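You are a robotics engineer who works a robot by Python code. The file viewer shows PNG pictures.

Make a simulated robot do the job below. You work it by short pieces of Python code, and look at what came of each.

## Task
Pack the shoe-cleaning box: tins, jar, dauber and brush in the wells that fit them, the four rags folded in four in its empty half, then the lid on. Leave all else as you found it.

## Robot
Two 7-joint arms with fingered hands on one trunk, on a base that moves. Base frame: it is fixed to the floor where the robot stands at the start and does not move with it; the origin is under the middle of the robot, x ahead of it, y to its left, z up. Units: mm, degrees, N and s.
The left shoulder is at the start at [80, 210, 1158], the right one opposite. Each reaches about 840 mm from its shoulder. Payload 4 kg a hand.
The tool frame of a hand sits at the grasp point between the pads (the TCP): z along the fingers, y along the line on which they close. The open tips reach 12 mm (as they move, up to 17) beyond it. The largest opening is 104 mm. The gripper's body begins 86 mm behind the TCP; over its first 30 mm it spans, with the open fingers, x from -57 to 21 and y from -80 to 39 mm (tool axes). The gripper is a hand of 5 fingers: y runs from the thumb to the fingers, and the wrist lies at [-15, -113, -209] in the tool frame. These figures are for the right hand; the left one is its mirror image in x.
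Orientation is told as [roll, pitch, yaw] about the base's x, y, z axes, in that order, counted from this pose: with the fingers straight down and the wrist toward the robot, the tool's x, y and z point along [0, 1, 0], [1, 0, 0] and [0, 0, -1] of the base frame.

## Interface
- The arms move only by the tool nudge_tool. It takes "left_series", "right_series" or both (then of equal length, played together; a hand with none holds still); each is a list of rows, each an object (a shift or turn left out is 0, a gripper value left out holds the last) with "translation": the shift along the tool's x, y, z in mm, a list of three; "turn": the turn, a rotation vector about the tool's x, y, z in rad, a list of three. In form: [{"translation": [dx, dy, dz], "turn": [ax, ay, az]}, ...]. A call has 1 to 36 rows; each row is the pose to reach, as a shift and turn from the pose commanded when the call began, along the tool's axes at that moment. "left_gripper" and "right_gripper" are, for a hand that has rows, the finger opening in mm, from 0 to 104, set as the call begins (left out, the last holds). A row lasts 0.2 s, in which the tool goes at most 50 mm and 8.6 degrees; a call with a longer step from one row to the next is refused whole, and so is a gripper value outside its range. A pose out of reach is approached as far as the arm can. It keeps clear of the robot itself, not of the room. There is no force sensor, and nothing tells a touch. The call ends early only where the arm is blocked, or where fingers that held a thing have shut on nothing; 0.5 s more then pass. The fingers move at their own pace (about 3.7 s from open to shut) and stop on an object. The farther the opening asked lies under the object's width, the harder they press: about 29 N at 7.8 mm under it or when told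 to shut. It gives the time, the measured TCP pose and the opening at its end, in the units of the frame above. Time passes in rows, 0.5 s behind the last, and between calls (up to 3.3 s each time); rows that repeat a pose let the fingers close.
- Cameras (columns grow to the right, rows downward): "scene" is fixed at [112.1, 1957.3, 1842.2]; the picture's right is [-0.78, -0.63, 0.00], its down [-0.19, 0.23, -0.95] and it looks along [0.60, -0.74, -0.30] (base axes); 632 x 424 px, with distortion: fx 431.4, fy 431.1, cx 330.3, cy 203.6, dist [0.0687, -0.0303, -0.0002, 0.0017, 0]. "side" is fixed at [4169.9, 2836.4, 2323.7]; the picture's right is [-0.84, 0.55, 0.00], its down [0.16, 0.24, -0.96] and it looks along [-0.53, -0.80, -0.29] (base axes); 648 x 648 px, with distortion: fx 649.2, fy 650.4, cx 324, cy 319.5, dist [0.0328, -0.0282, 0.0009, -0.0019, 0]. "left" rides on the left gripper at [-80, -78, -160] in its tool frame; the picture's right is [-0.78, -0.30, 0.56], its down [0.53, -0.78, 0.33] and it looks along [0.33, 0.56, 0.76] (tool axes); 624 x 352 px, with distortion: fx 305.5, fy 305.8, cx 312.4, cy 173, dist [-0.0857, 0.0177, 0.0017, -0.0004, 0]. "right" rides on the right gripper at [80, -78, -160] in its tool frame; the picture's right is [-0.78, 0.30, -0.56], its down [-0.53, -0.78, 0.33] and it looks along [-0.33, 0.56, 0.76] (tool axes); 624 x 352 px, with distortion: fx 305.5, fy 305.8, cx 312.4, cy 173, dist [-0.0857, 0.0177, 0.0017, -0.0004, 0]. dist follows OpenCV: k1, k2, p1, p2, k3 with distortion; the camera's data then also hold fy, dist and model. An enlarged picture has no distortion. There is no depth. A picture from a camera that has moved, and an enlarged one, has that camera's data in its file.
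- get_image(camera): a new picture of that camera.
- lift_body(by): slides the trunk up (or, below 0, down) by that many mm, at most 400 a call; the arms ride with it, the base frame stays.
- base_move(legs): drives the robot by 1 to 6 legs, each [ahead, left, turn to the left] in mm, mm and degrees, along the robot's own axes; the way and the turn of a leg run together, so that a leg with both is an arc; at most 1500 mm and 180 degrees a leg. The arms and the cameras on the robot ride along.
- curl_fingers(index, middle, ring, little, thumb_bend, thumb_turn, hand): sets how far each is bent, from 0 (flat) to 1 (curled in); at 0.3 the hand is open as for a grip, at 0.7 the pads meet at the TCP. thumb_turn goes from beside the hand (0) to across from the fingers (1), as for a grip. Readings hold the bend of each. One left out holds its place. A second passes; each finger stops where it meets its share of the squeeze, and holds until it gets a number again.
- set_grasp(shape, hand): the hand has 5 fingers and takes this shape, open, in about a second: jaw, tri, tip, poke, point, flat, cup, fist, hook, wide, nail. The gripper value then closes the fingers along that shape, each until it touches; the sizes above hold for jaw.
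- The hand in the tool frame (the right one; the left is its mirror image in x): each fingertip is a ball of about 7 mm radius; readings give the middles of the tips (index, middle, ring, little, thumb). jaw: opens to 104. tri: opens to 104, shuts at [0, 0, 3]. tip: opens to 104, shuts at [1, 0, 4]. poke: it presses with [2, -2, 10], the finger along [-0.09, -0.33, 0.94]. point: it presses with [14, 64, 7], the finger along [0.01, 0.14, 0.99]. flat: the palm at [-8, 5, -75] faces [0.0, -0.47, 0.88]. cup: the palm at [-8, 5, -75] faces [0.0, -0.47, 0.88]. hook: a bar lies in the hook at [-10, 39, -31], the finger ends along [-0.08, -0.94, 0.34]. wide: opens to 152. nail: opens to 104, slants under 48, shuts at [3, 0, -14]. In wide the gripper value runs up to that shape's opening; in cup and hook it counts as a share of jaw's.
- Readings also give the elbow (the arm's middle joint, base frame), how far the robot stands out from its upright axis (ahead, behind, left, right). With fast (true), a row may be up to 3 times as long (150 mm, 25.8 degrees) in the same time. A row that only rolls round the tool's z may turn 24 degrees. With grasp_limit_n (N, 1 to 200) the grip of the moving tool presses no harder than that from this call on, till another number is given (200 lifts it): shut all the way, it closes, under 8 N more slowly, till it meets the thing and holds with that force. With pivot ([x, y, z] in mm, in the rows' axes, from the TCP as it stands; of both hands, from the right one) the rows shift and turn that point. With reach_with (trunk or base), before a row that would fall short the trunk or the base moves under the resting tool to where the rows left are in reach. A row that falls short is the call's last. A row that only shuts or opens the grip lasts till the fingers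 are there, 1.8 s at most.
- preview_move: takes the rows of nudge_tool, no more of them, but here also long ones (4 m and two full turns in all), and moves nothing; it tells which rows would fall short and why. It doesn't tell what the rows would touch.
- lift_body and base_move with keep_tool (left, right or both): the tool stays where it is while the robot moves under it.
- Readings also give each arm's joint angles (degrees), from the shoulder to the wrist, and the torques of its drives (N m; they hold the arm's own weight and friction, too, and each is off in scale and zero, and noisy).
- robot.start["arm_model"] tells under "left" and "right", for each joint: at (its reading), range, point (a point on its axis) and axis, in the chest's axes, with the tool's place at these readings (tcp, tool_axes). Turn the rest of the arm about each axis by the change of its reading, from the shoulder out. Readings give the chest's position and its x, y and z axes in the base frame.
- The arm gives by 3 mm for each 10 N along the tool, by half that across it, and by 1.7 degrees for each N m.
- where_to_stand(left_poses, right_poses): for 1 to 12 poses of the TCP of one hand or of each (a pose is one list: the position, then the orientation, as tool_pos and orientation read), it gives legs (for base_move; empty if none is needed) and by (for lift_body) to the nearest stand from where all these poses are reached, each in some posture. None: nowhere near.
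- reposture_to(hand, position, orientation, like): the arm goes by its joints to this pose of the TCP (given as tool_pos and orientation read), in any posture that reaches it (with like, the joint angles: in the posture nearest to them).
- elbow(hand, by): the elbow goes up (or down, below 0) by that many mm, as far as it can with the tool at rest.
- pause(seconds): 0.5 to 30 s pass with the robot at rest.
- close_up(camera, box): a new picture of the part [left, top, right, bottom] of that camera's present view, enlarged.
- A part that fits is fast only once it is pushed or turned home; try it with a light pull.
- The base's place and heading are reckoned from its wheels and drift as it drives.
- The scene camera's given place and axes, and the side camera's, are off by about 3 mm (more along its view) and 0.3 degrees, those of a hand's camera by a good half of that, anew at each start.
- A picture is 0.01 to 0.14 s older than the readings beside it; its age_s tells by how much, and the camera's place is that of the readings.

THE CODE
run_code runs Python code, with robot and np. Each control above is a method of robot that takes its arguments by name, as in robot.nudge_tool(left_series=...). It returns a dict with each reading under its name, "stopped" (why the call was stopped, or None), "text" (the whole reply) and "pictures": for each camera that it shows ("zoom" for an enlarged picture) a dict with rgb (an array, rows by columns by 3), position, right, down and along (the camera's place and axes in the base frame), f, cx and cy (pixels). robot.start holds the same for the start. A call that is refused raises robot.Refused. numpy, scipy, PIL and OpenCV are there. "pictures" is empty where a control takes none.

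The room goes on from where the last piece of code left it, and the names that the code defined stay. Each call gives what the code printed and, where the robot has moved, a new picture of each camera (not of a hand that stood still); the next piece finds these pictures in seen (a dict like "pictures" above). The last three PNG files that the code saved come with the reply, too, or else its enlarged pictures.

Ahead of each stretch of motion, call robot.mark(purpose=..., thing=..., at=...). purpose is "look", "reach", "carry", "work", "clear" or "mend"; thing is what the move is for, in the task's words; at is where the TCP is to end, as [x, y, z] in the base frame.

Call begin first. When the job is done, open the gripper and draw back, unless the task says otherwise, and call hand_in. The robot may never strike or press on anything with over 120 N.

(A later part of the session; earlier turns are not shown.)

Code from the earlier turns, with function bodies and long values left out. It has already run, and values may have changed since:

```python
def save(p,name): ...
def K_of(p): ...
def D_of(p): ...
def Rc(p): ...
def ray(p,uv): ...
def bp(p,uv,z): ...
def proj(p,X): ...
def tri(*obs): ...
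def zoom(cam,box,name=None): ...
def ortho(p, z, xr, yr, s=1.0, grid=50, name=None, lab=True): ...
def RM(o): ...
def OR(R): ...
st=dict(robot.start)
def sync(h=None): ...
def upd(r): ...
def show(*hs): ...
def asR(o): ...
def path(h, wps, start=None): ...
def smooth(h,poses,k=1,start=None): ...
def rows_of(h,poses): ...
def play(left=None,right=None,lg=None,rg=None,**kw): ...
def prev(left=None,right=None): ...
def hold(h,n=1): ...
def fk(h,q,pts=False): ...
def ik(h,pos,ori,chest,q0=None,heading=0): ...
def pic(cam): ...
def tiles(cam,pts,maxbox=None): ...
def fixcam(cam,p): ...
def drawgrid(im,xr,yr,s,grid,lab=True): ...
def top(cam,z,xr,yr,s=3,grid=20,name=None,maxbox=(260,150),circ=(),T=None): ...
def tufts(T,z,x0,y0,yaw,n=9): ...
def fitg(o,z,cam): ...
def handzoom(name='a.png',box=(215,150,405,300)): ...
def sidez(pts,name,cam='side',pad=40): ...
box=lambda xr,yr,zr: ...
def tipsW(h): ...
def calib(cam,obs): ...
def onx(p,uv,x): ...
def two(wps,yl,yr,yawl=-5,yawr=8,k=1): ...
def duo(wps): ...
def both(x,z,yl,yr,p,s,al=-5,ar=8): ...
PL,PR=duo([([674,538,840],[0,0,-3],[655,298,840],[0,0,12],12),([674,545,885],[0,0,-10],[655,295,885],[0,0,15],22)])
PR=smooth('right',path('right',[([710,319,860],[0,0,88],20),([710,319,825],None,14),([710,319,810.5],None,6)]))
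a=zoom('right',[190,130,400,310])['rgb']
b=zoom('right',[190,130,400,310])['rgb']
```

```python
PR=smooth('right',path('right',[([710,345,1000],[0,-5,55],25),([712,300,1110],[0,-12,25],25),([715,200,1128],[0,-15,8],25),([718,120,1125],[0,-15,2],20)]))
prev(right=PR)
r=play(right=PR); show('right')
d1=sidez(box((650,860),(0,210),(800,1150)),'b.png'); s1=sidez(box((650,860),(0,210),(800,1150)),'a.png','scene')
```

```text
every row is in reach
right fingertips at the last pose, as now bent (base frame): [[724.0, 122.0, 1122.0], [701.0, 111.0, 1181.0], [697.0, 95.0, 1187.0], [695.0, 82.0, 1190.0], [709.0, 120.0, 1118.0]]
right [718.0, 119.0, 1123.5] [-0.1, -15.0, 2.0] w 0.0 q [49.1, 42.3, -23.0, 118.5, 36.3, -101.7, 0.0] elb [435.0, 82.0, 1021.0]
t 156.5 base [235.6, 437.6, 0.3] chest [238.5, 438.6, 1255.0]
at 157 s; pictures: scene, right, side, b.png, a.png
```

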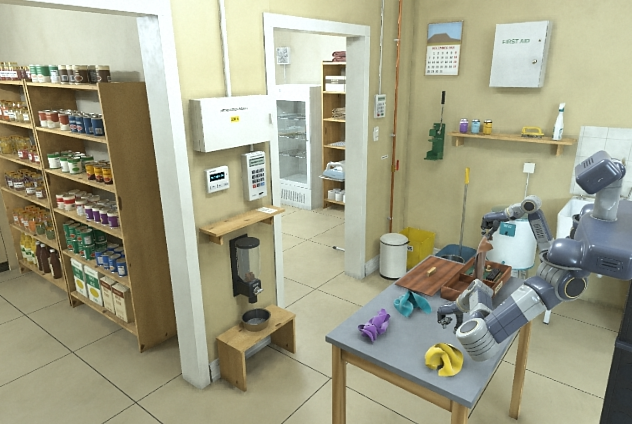

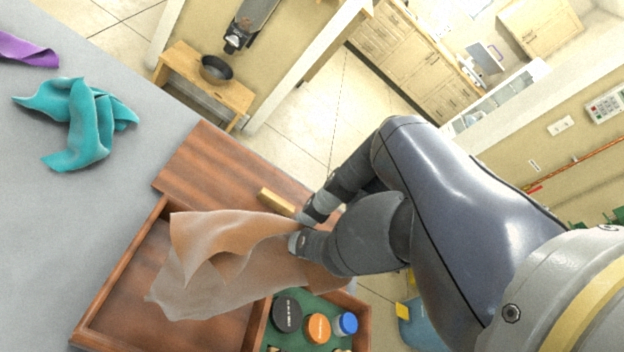

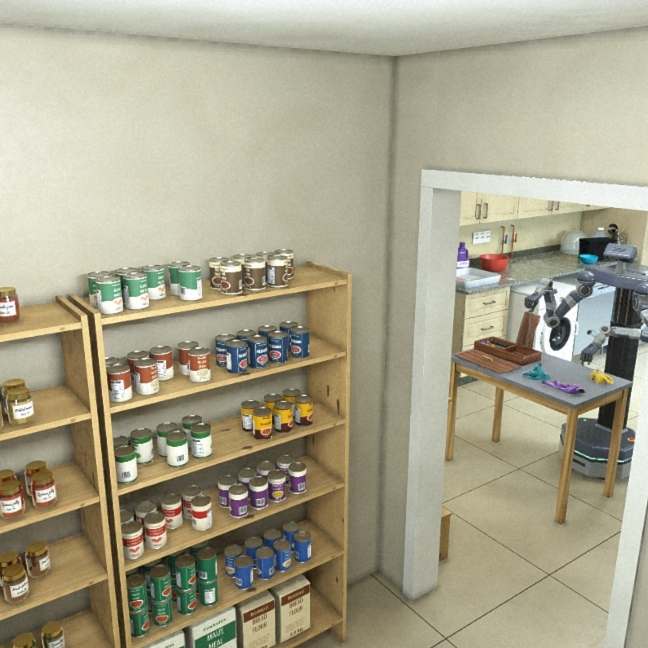

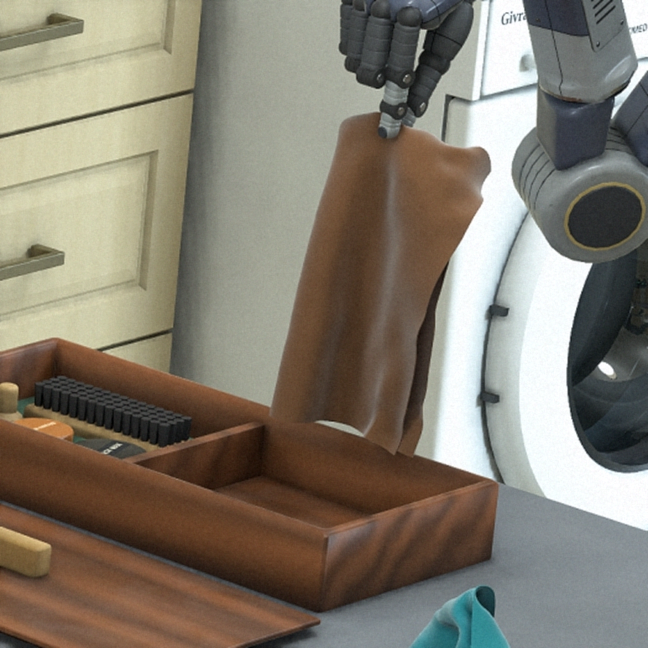

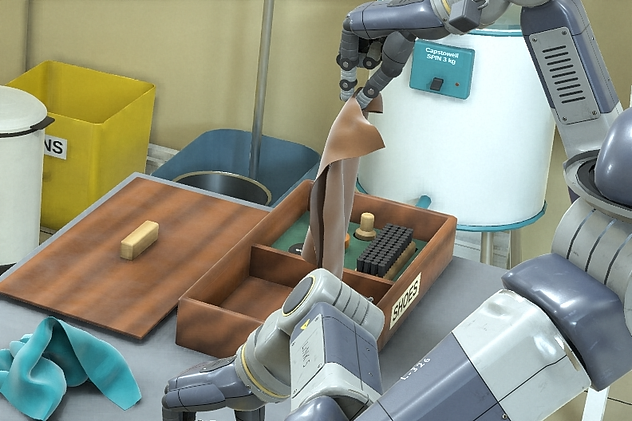

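```python
print(proj(d1,tipsW('right')[0]), proj(s1,tipsW('right')[[0,4]]))
rz=zoom('right',[120,180,360,340],'a.png')
for x in (700,720,740,760): print(x,onx(d1,(270,416),x),onx(d1,(393,455),x),onx(d1,(413,455),x),onx(d1,(335,421),x))
print(tri((seen['right'],(143,297)),(d1,(413,455))),tri((seen['right'],(143,297)),(d1,(393,455))))
print(bp(seen['right'],(170,320),885),bp(seen['right'],(240,308),885))
a=top('right',857.5,(650,900),(-30,230),3,20,name='b.png')
```

```text
[386.53 131.96] [[350.91  95.02]
 [363.46 101.07]]
700 [700.   18.8 869.4] [700.  134.3 871.6] [700.  152.1 876.7] [700.   79.1 882.5]
720 [720.   35.1 877.8] [720.  149.9 879.9] [720.  167.5 885. ] [720.   95.  890.8]
740 [740.   51.3 886.1] [740.  165.4 888.3] [740.  183.  893.4] [740.  110.9 899.1]
760 [760.   67.5 894.5] [760.  181.  896.7] [760.  198.5 901.7] [760.  126.8 907.4]
(array([720. , 164.7, 885.1]), [2.3, 2.3]) (array([725. , 159. , 881.9]), [4.3, 4.3])
[712.21 124.96 885.  ] [759.75  51.3  885.  ]
at 158 s; pictures: a.png, b.png
```

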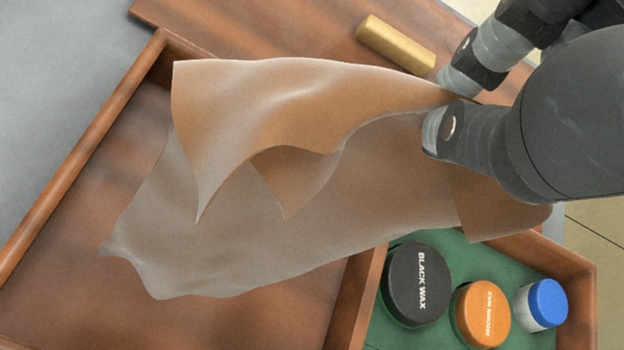

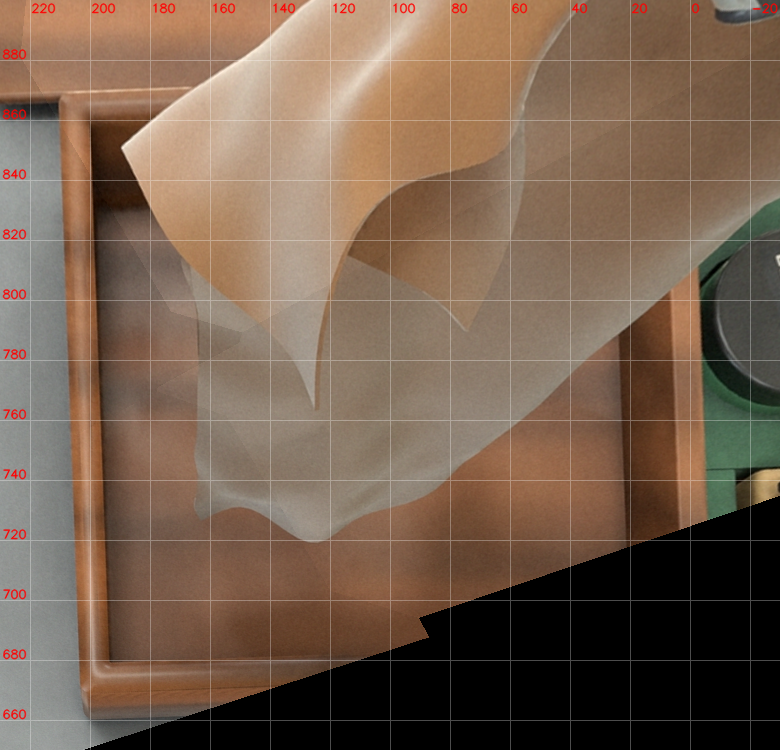

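```python
PR=smooth('right',path('right',[([708,108,1085],[0,-14,-5],20),([692,105,1058],[0,-13,-6],15),([705,104,1035],[0,-12,-6],14),([770,105,980],[0,-8,-2],18),([858,108,922],[0,-4,2],18)]))
r=play(right=PR); show('right')
d1=sidez(box((650,880),(0,210),(800,950)),'b.png'); s1=sidez(box((650,880),(0,210),(800,950)),'a.png','scene')
```

```text
right [858.4, 109.0, 921.4] [-0.1, -4.1, 1.8] w 0.0 q [38.9, 39.6, -32.8, 74.5, 26.3, -67.1, -7.4] elb [449.0, 110.0, 1013.0]
t 162.8 base [235.6, 437.6, 0.3] chest [239.0, 438.8, 1254.6]
at 163 s; pictures: scene, right, side, b.png, a.png
```

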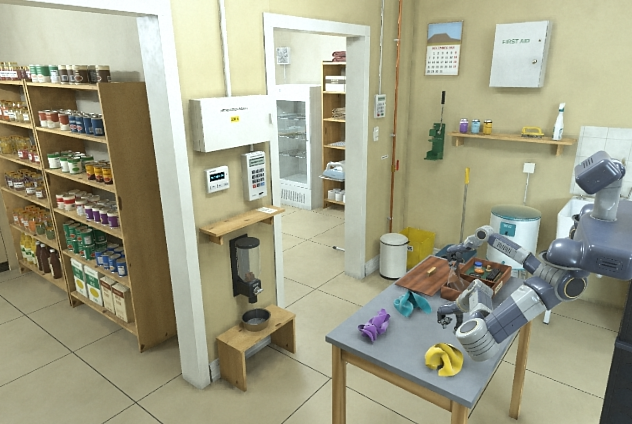

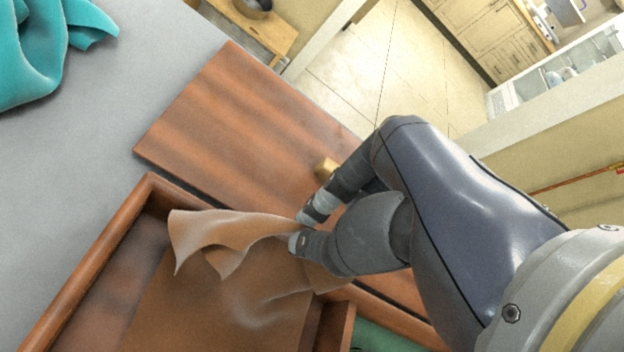

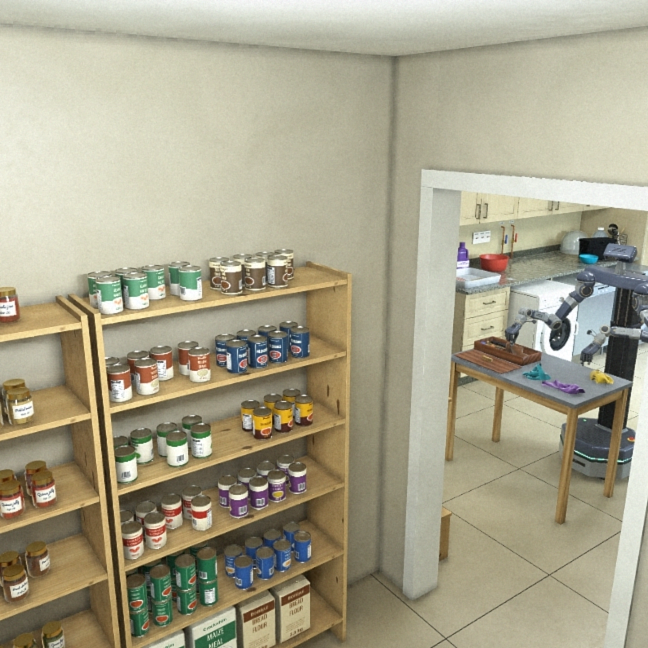

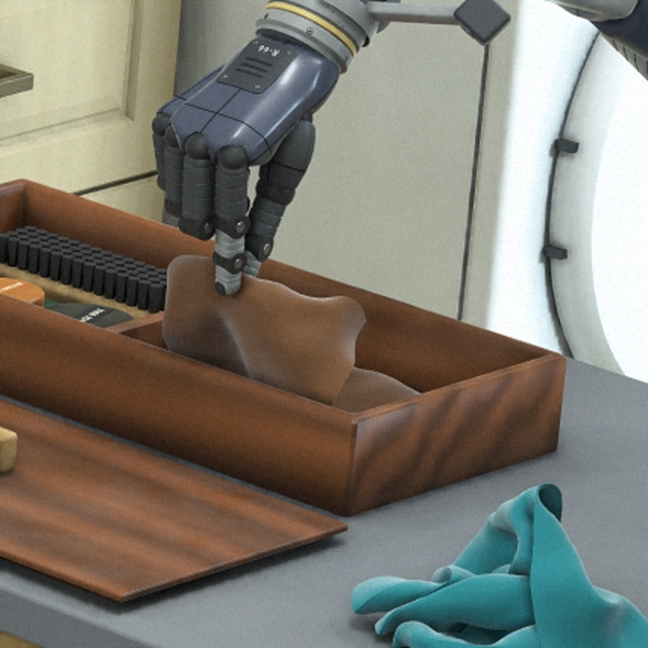

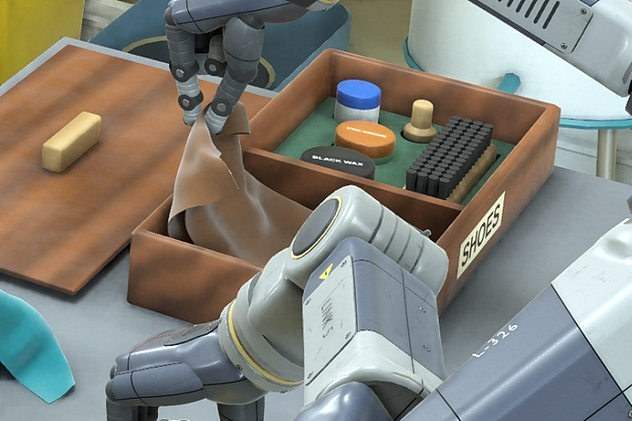

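```python
a=top('right',813,(660,900),(-10,220),2.5,20)
robot.mark(purpose='work',thing='brown rag',at=[725,100,830])
PR=smooth('right',path('right',[([820,104,925],[0,-2,2],18),([775,100,912],[0,0,2],18)]))
r=play(right=PR); show('right')
b=top('right',813,(660,900),(-10,220),2.5,20); save(np.hstack([a,b]),'a.png')
d1=sidez(box((650,880),(0,210),(800,950)),'b.png'); s1=sidez(box((650,880),(0,210),(800,950)),'c.png','scene')
```

```text
right [775.3, 101.2, 911.3] [0.1, 0.0, 1.9] w 0.0 q [47.4, 28.8, -32.9, 89.8, 24.4, -77.4, -11.9] elb [397.0, 127.0, 984.0]
t 164.4 base [235.6, 437.6, 0.3] chest [238.3, 438.8, 1254.6]
at 165 s; pictures: scene, right, side, a.png, b.png, c.png
```

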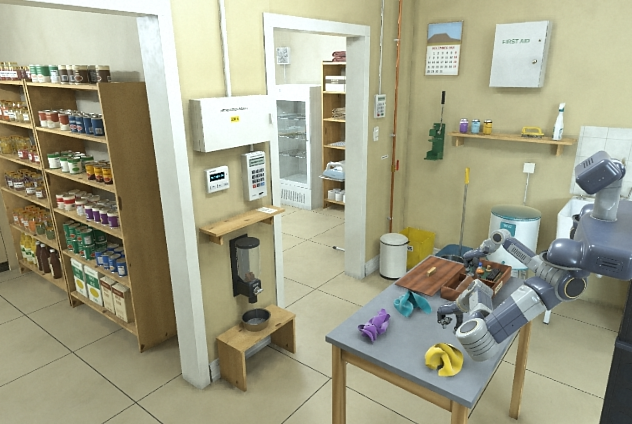

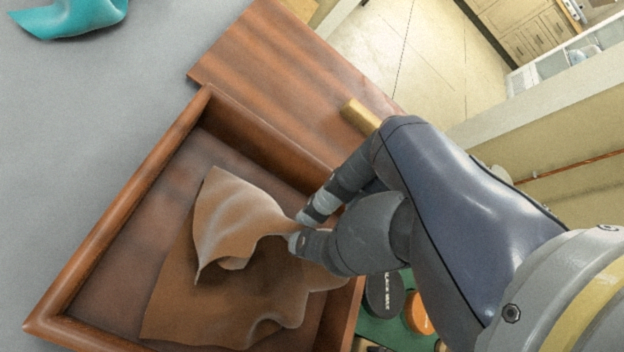

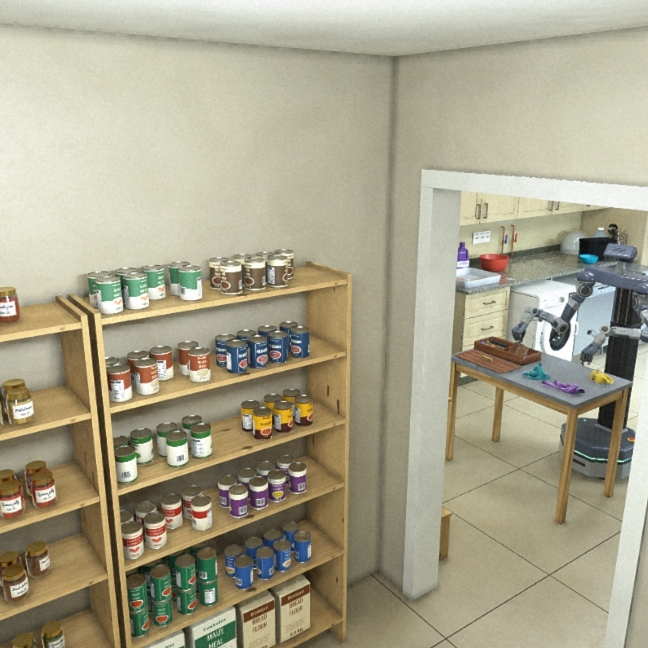

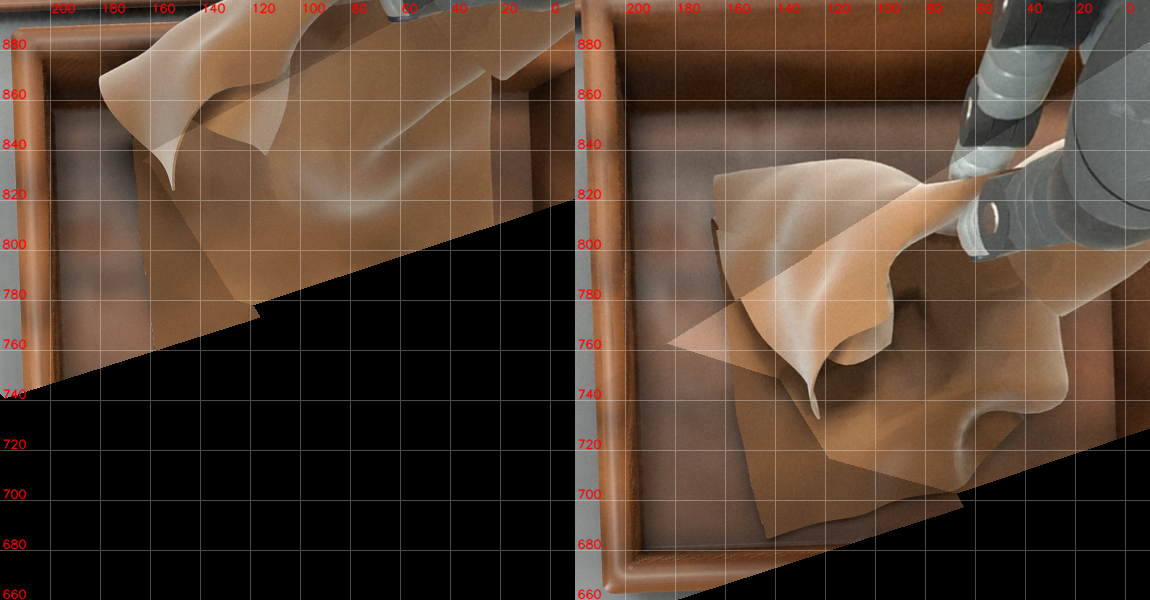

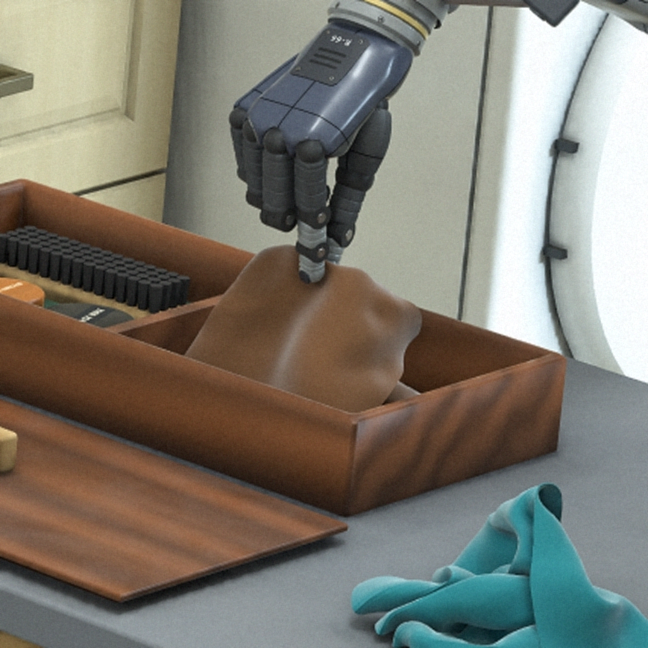

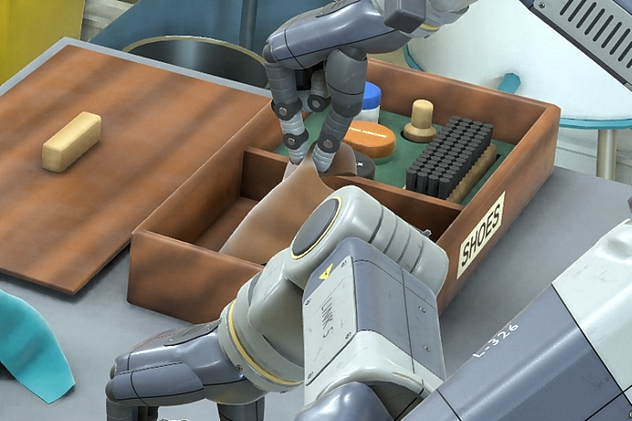

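```python
robot.mark(purpose='mend',thing='brown rag',at=[862,108,920])
PR=smooth('right',path('right',[([755,108,1010],[0,-8,2],30),([715,112,1120],[0,-14,2],30),([655,112,1122],[0,-14,0],20),([640,112,1080],[0,-12,0],15)]))
prev(right=PR)
r=play(right=PR); show('right')
d1=sidez(box((600,860),(0,210),(800,1100)),'b.png'); s1=sidez(box((600,860),(0,210),(800,1100)),'a.png','scene')
```

```text
every row is in reach
right fingertips at the last pose, as now bent (base frame): [[645.0, 115.0, 1076.0], [626.0, 103.0, 1136.0], [621.0, 87.0, 1143.0], [620.0, 75.0, 1146.0], [631.0, 112.0, 1073.0]]
right [640.1, 112.2, 1079.2] [0.3, -12.2, -0.2] w 0.0 q [60.0, 28.2, -23.4, 131.0, 38.0, -106.2, -6.2] elb [373.0, 117.0, 981.0]
t 168.3 base [235.6, 437.6, 0.3] chest [238.1, 438.8, 1254.1]
at 169 s; pictures: scene, right, side, b.png, a.png
```

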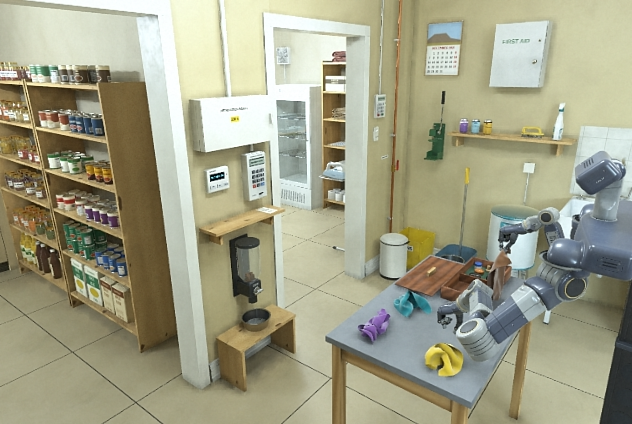

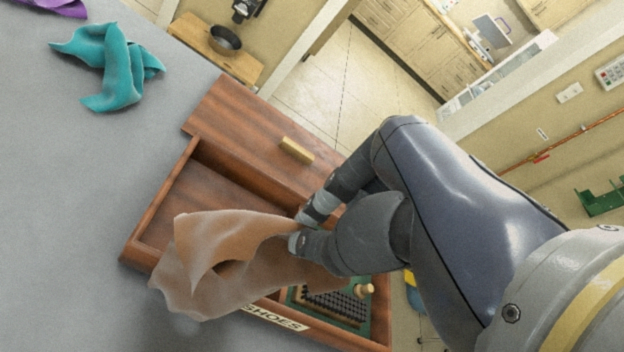

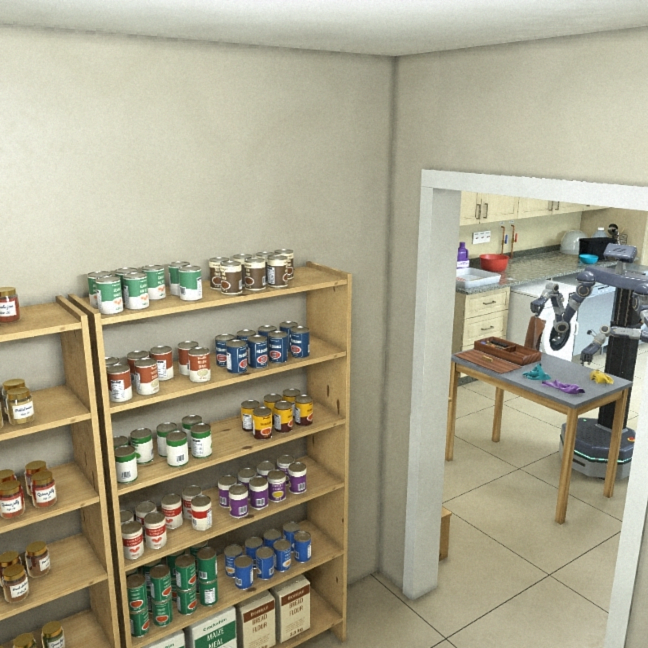

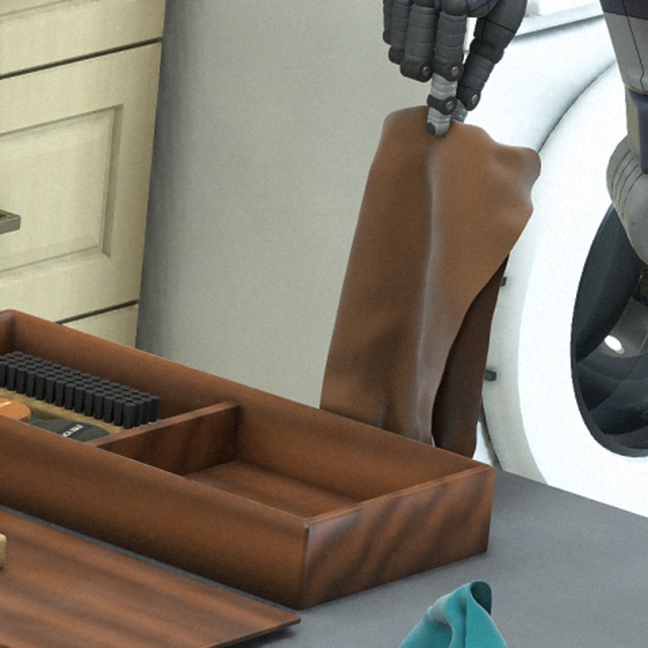

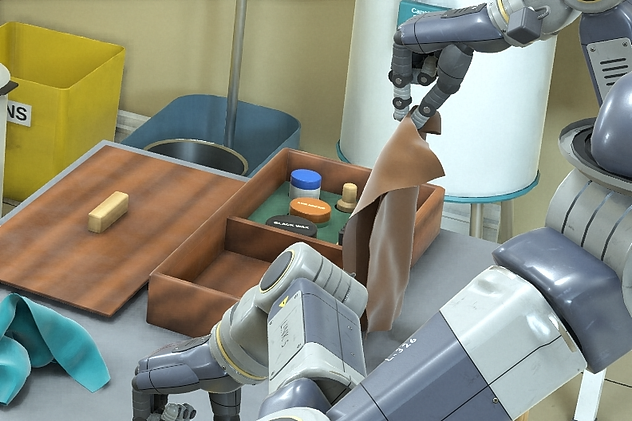

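```python
PR=smooth('right',path('right',[([680,112,1062],[0,-11,1],16),([740,112,1045],[0,-9,2],18),([800,112,1010],[0,-7,2],18),([845,112,962],[0,-5,2],18),([866,112,920],[0,-4,2],16)]))
r=play(right=PR); show('right')
d1=sidez(box((650,880),(0,210),(800,950)),'b.png'); s1=sidez(box((650,880),(0,210),(800,950)),'a.png','scene')
```

```text
right [866.4, 113.3, 919.2] [0.0, -3.8, 1.8] w 0.0 q [37.0, 40.6, -31.9, 72.3, 25.9, -66.6, -7.1] elb [456.0, 112.0, 1015.0]
t 173.2 base [235.6, 437.6, 0.3] chest [239.2, 438.8, 1254.3]
at 173 s; pictures: scene, right, side, b.png, a.png
```

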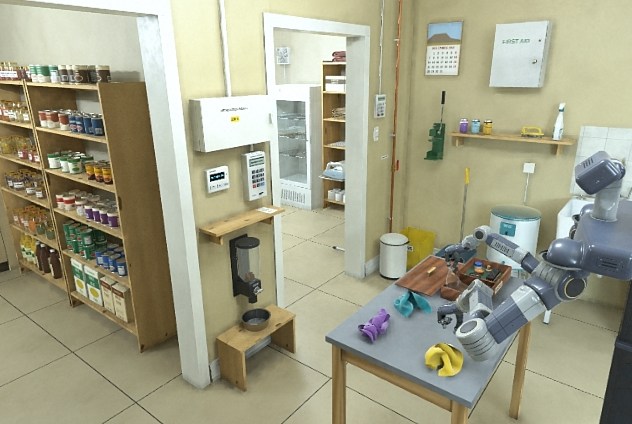

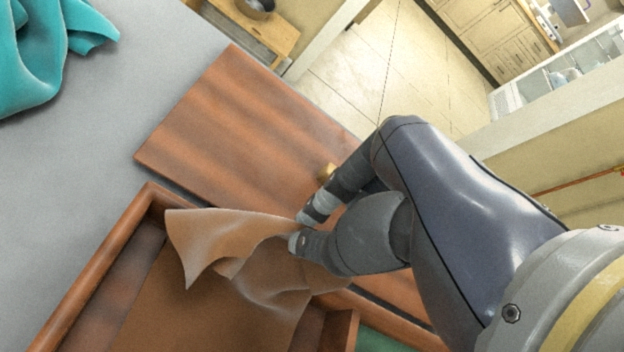

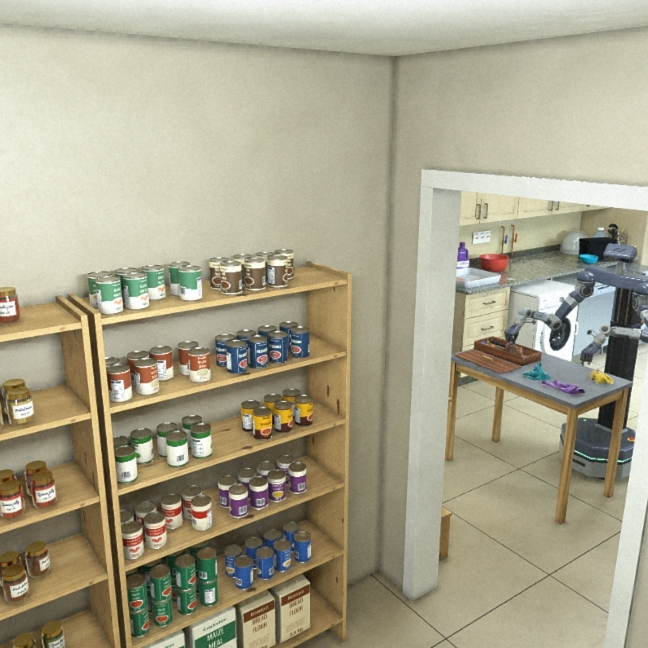

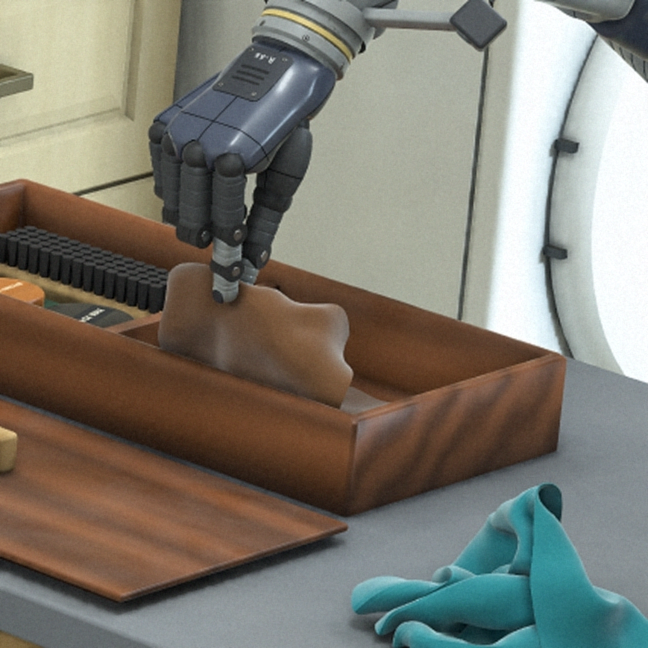

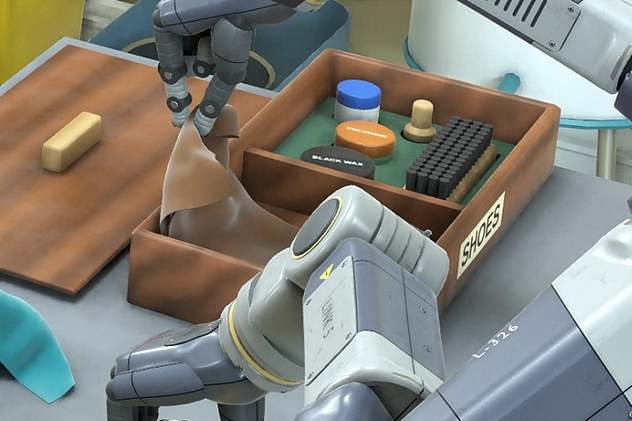

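```python
robot.mark(purpose='work',thing='brown rag',at=[725,110,830])
PR=smooth('right',path('right',[([825,112,922],[0,-2,2],18),([775,110,910],[0,0,2],18),([752,110,888],None,16)]))
r=play(right=PR); show('right')
b=top('right',813,(660,900),(-10,220),3,20,name='a.png')
d1=sidez(box((650,880),(0,210),(800,950)),'b.png')
```

```text
right [752.3, 111.1, 887.7] [0.2, -0.1, 1.8] w 0.0 q [50.2, 21.9, -34.2, 93.4, 22.4, -75.2, -14.0] elb [370.0, 148.0, 970.0]
t 175.4 base [235.6, 437.6, 0.3] chest [238.3, 439.0, 1254.6]
at 176 s; pictures: scene, right, side, a.png, b.png
```

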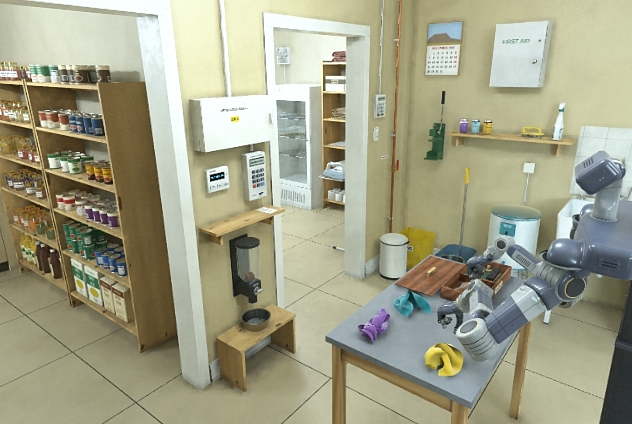

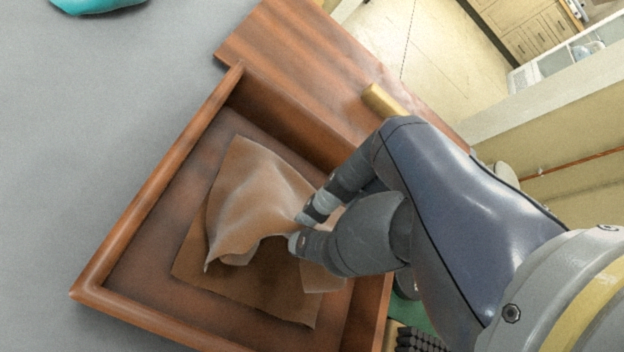

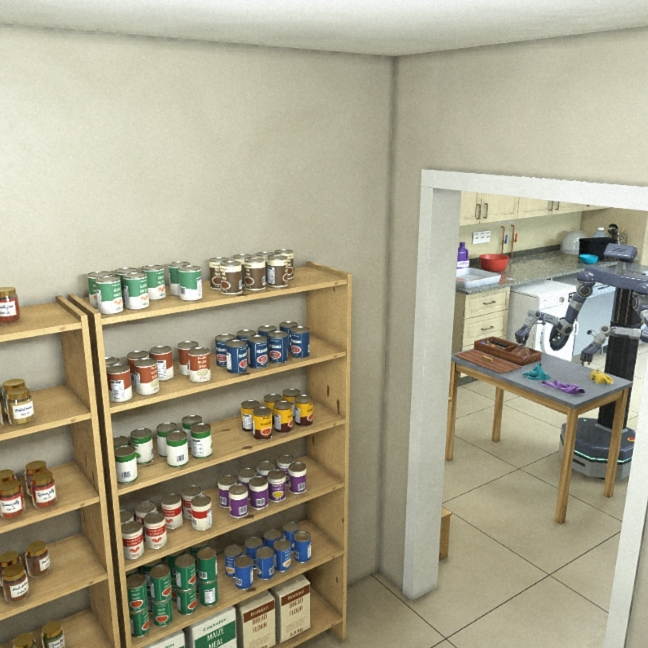

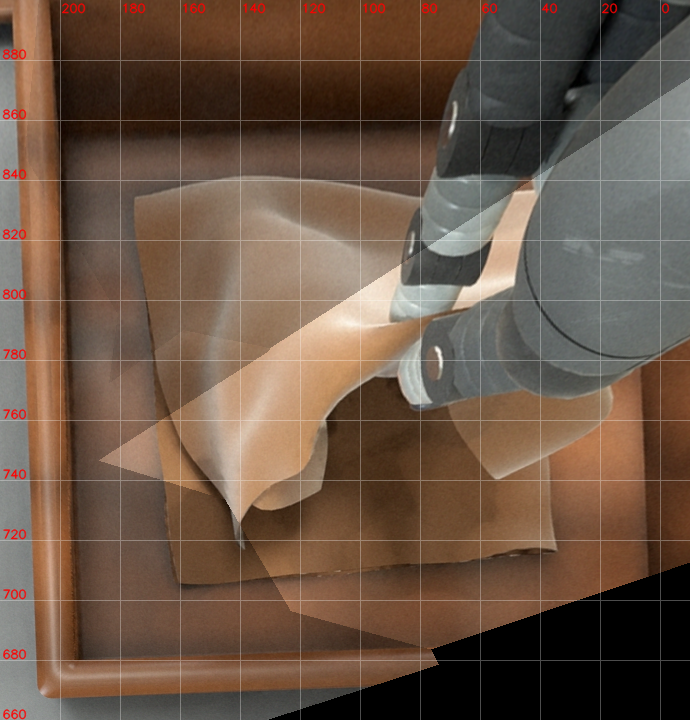

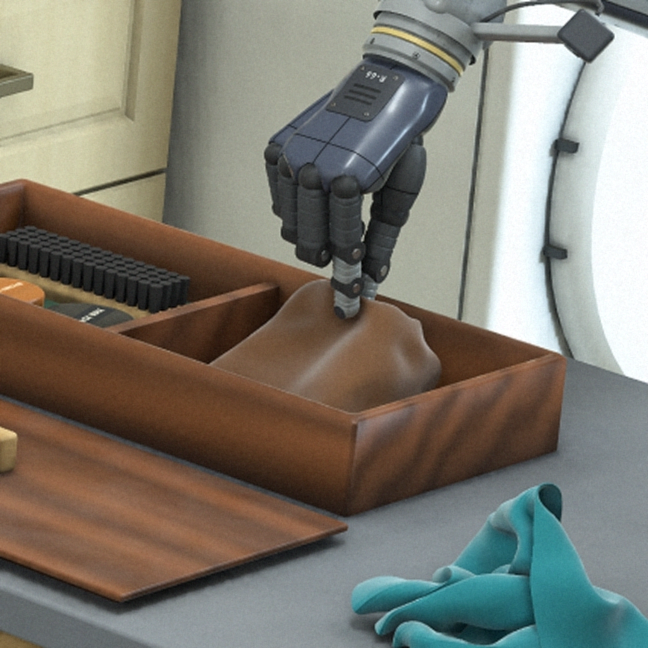

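```python
PR=smooth('right',path('right',[([735,104,875],[0,10,4],12),([722,101,860],[0,20,5],10)]))
prev(right=PR)
r=play(right=PR); show('right')
b=top('right',813,(660,900),(-10,220),3,20,name='a.png')
d1=sidez(box((650,880),(0,210),(800,950)),'b.png'); s1=sidez(box((650,880),(0,210),(800,900)),'c.png','scene')
```

```text
every row is in reach
right fingertips at the last pose, as now bent (base frame): [[724.0, 104.0, 854.0], [741.0, 95.0, 915.0], [742.0, 79.0, 923.0], [744.0, 67.0, 927.0], [712.0, 100.0, 859.0]]
right [722.4, 102.1, 858.5] [0.1, 19.9, 4.9] w 0.0 q [46.1, 31.1, -35.8, 81.7, 22.5, -90.2, -12.9] elb [407.0, 120.0, 989.0]
t 177.5 base [235.6, 437.6, 0.3] chest [238.8, 438.7, 1254.6]
at 178 s; pictures: scene, right, side, a.png, b.png, c.png
```

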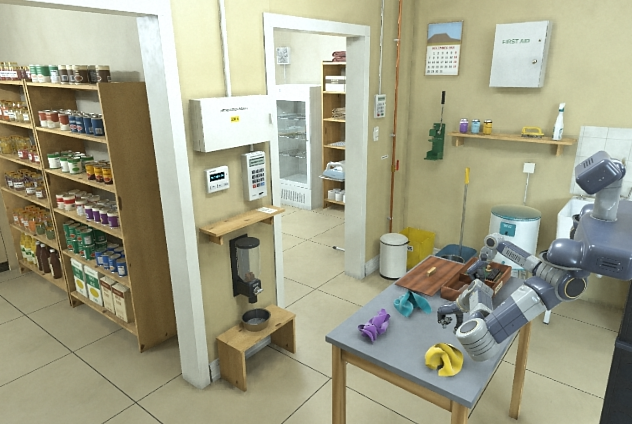

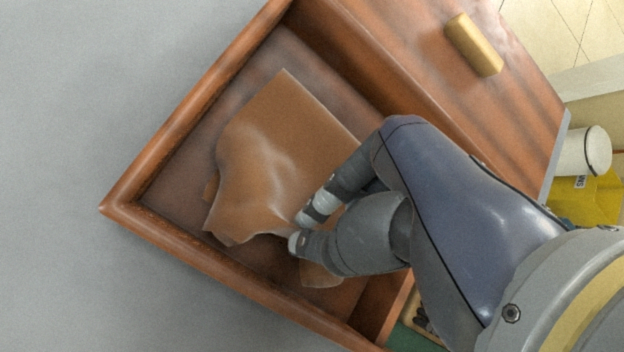

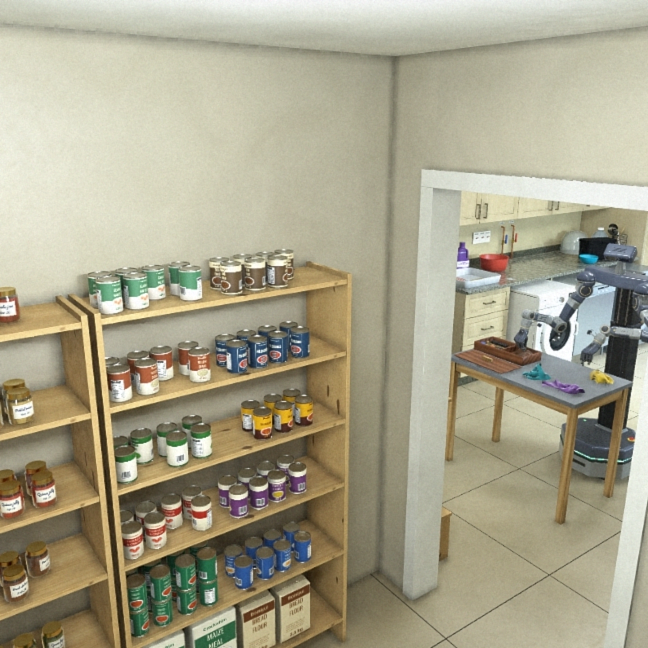

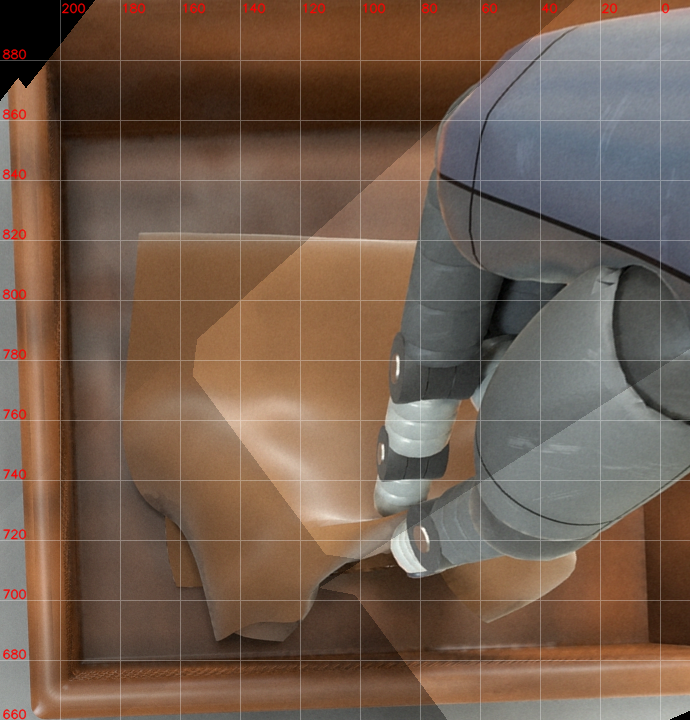

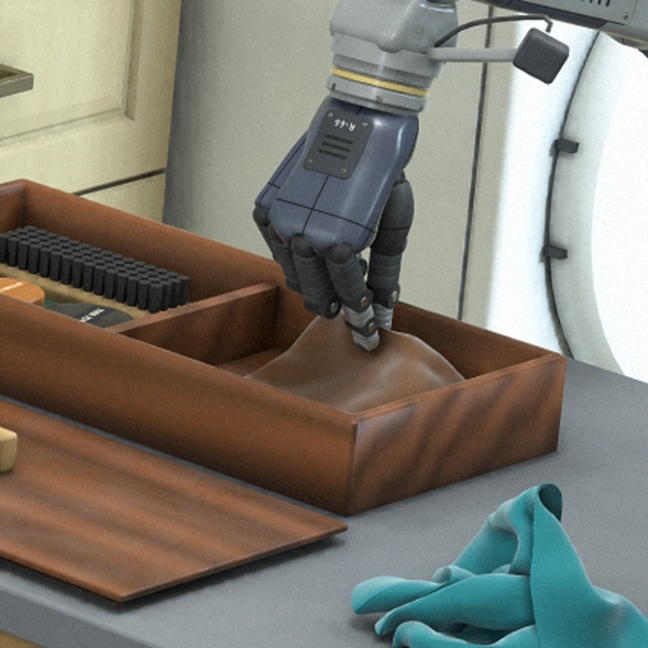

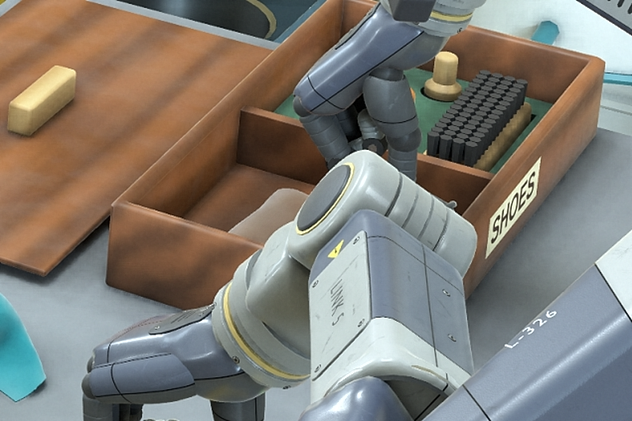

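```python
PR=smooth('right',path('right',[([748,100,880],[0,20,5],16),([772,98,885],None,14),([752,94,868],None,12),([738,91,847],None,10)]))
r=play(right=PR); show('right')
b=top('right',813,(660,900),(-10,220),3,20,name='a.png')
```

```text
right [738.0, 92.7, 846.1] [0.2, 19.9, 5.0] w 0.0 q [44.3, 33.3, -34.5, 75.7, 23.1, -86.7, -14.2] elb [417.0, 116.0, 995.0]
t 180.3 base [235.6, 437.6, 0.3] chest [238.6, 438.7, 1254.6]
at 180 s; pictures: scene, right, side, a.png
```

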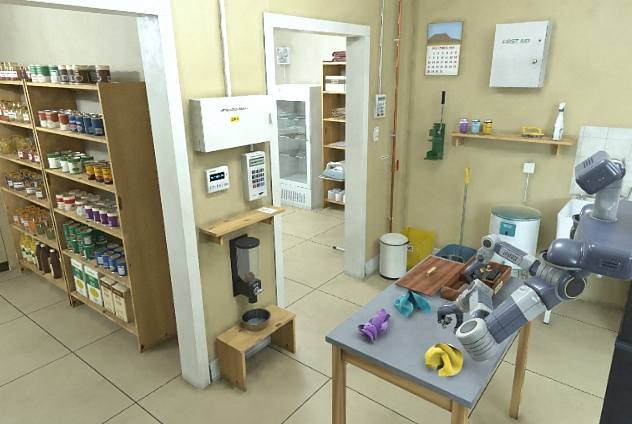

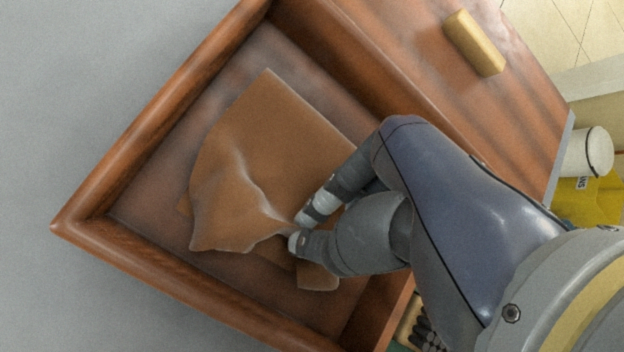

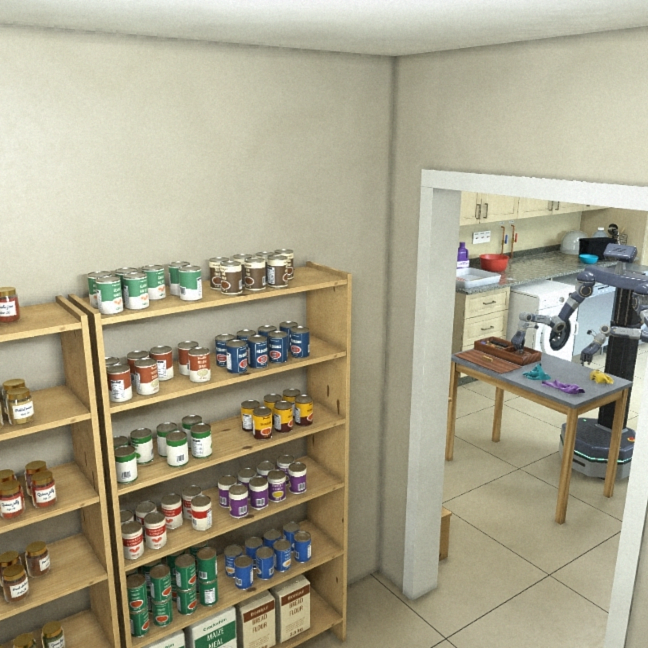

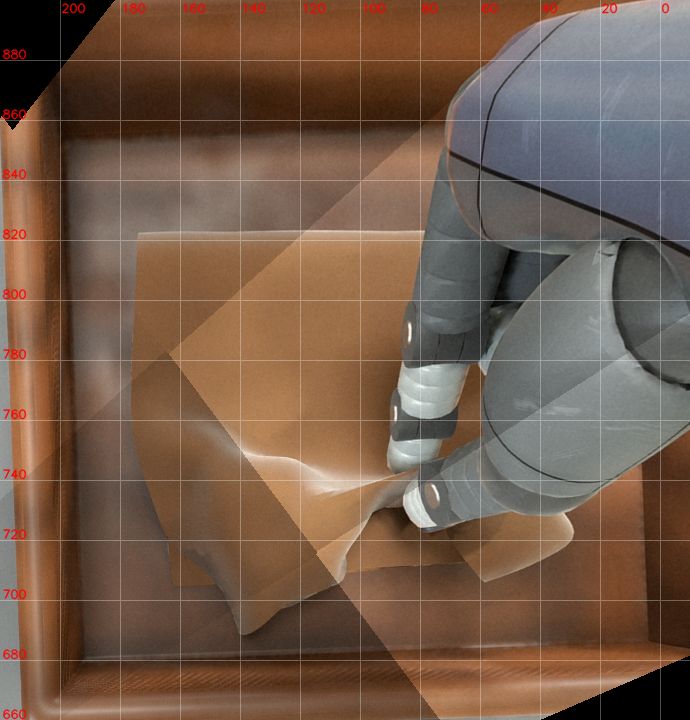

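```python
robot.mark(purpose='mend',thing='brown rag',at=[735,92,830])
PR=smooth('right',path('right',[([775,97,890],[0,12,5],20),([825,104,912],[0,5,5],20),([856,106,897],[0,3,5],16),([825,103,908],[0,6,5],16),([785,98,900],[0,14,5],16),([762,95,880],[0,20,5],14)]))
r=play(right=PR); show('right')
b=top('right',813,(660,900),(-10,220),3,20,name='a.png')
```

```text
right [761.9, 95.6, 878.6] [0.4, 20.1, 5.0] w 0.0 q [41.6, 40.0, -35.0, 72.9, 26.2, -89.5, -10.9] elb [444.0, 102.0, 1015.0]
t 184.3 base [235.6, 437.6, 0.3] chest [238.8, 438.6, 1254.9]
at 185 s; pictures: scene, right, side, a.png
```

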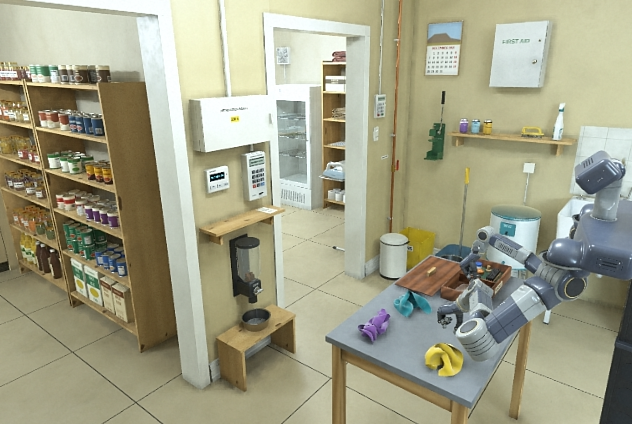

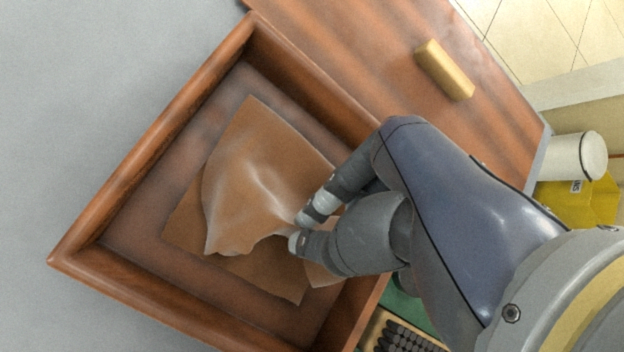

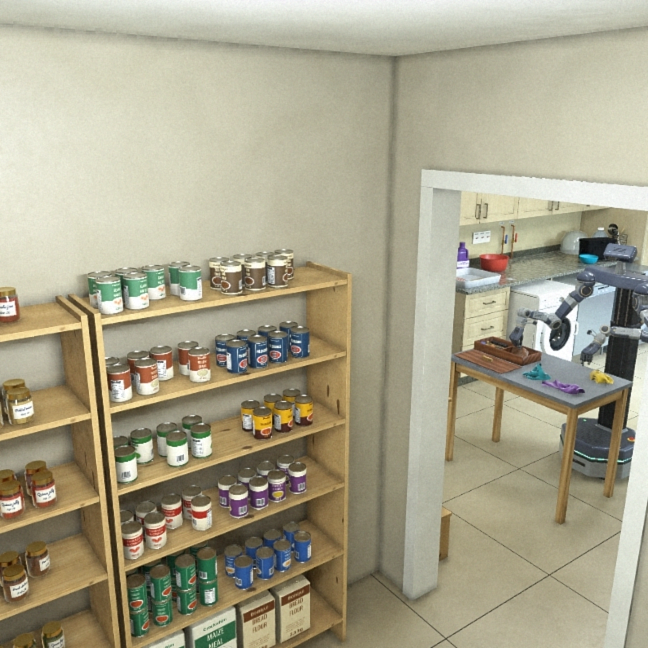

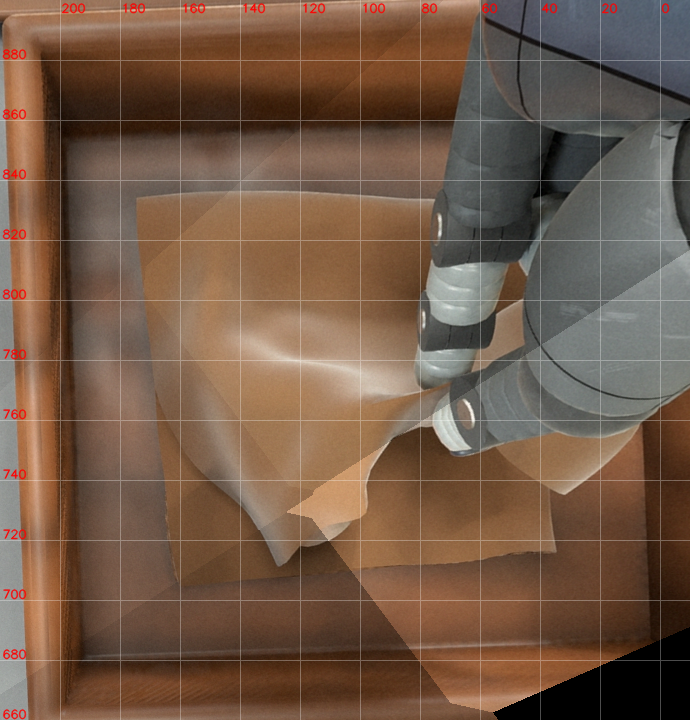

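```python
robot.mark(purpose='work',thing='brown rag',at=[735,94,828])
PR=smooth('right',path('right',[([746,95,860],None,10),([737,95,842],None,9),([736,95,830],[0,15,5],6)]))
r=play(right=PR); show('right')
b=top('right',815,(660,900),(-10,220),3,20,name='a.png')
s1=sidez(box((650,880),(0,210),(800,900)),'c.png','scene')
```

```text
right [736.3, 95.5, 830.6] [0.0, 15.1, 4.9] w 0.0 q [47.3, 28.3, -35.7, 78.6, 22.5, -80.6, -16.1] elb [395.0, 127.0, 983.0]
t 186.7 base [235.6, 437.6, 0.3] chest [238.3, 438.9, 1255.0]
at 187 s; pictures: scene, right, side, a.png, c.png
```

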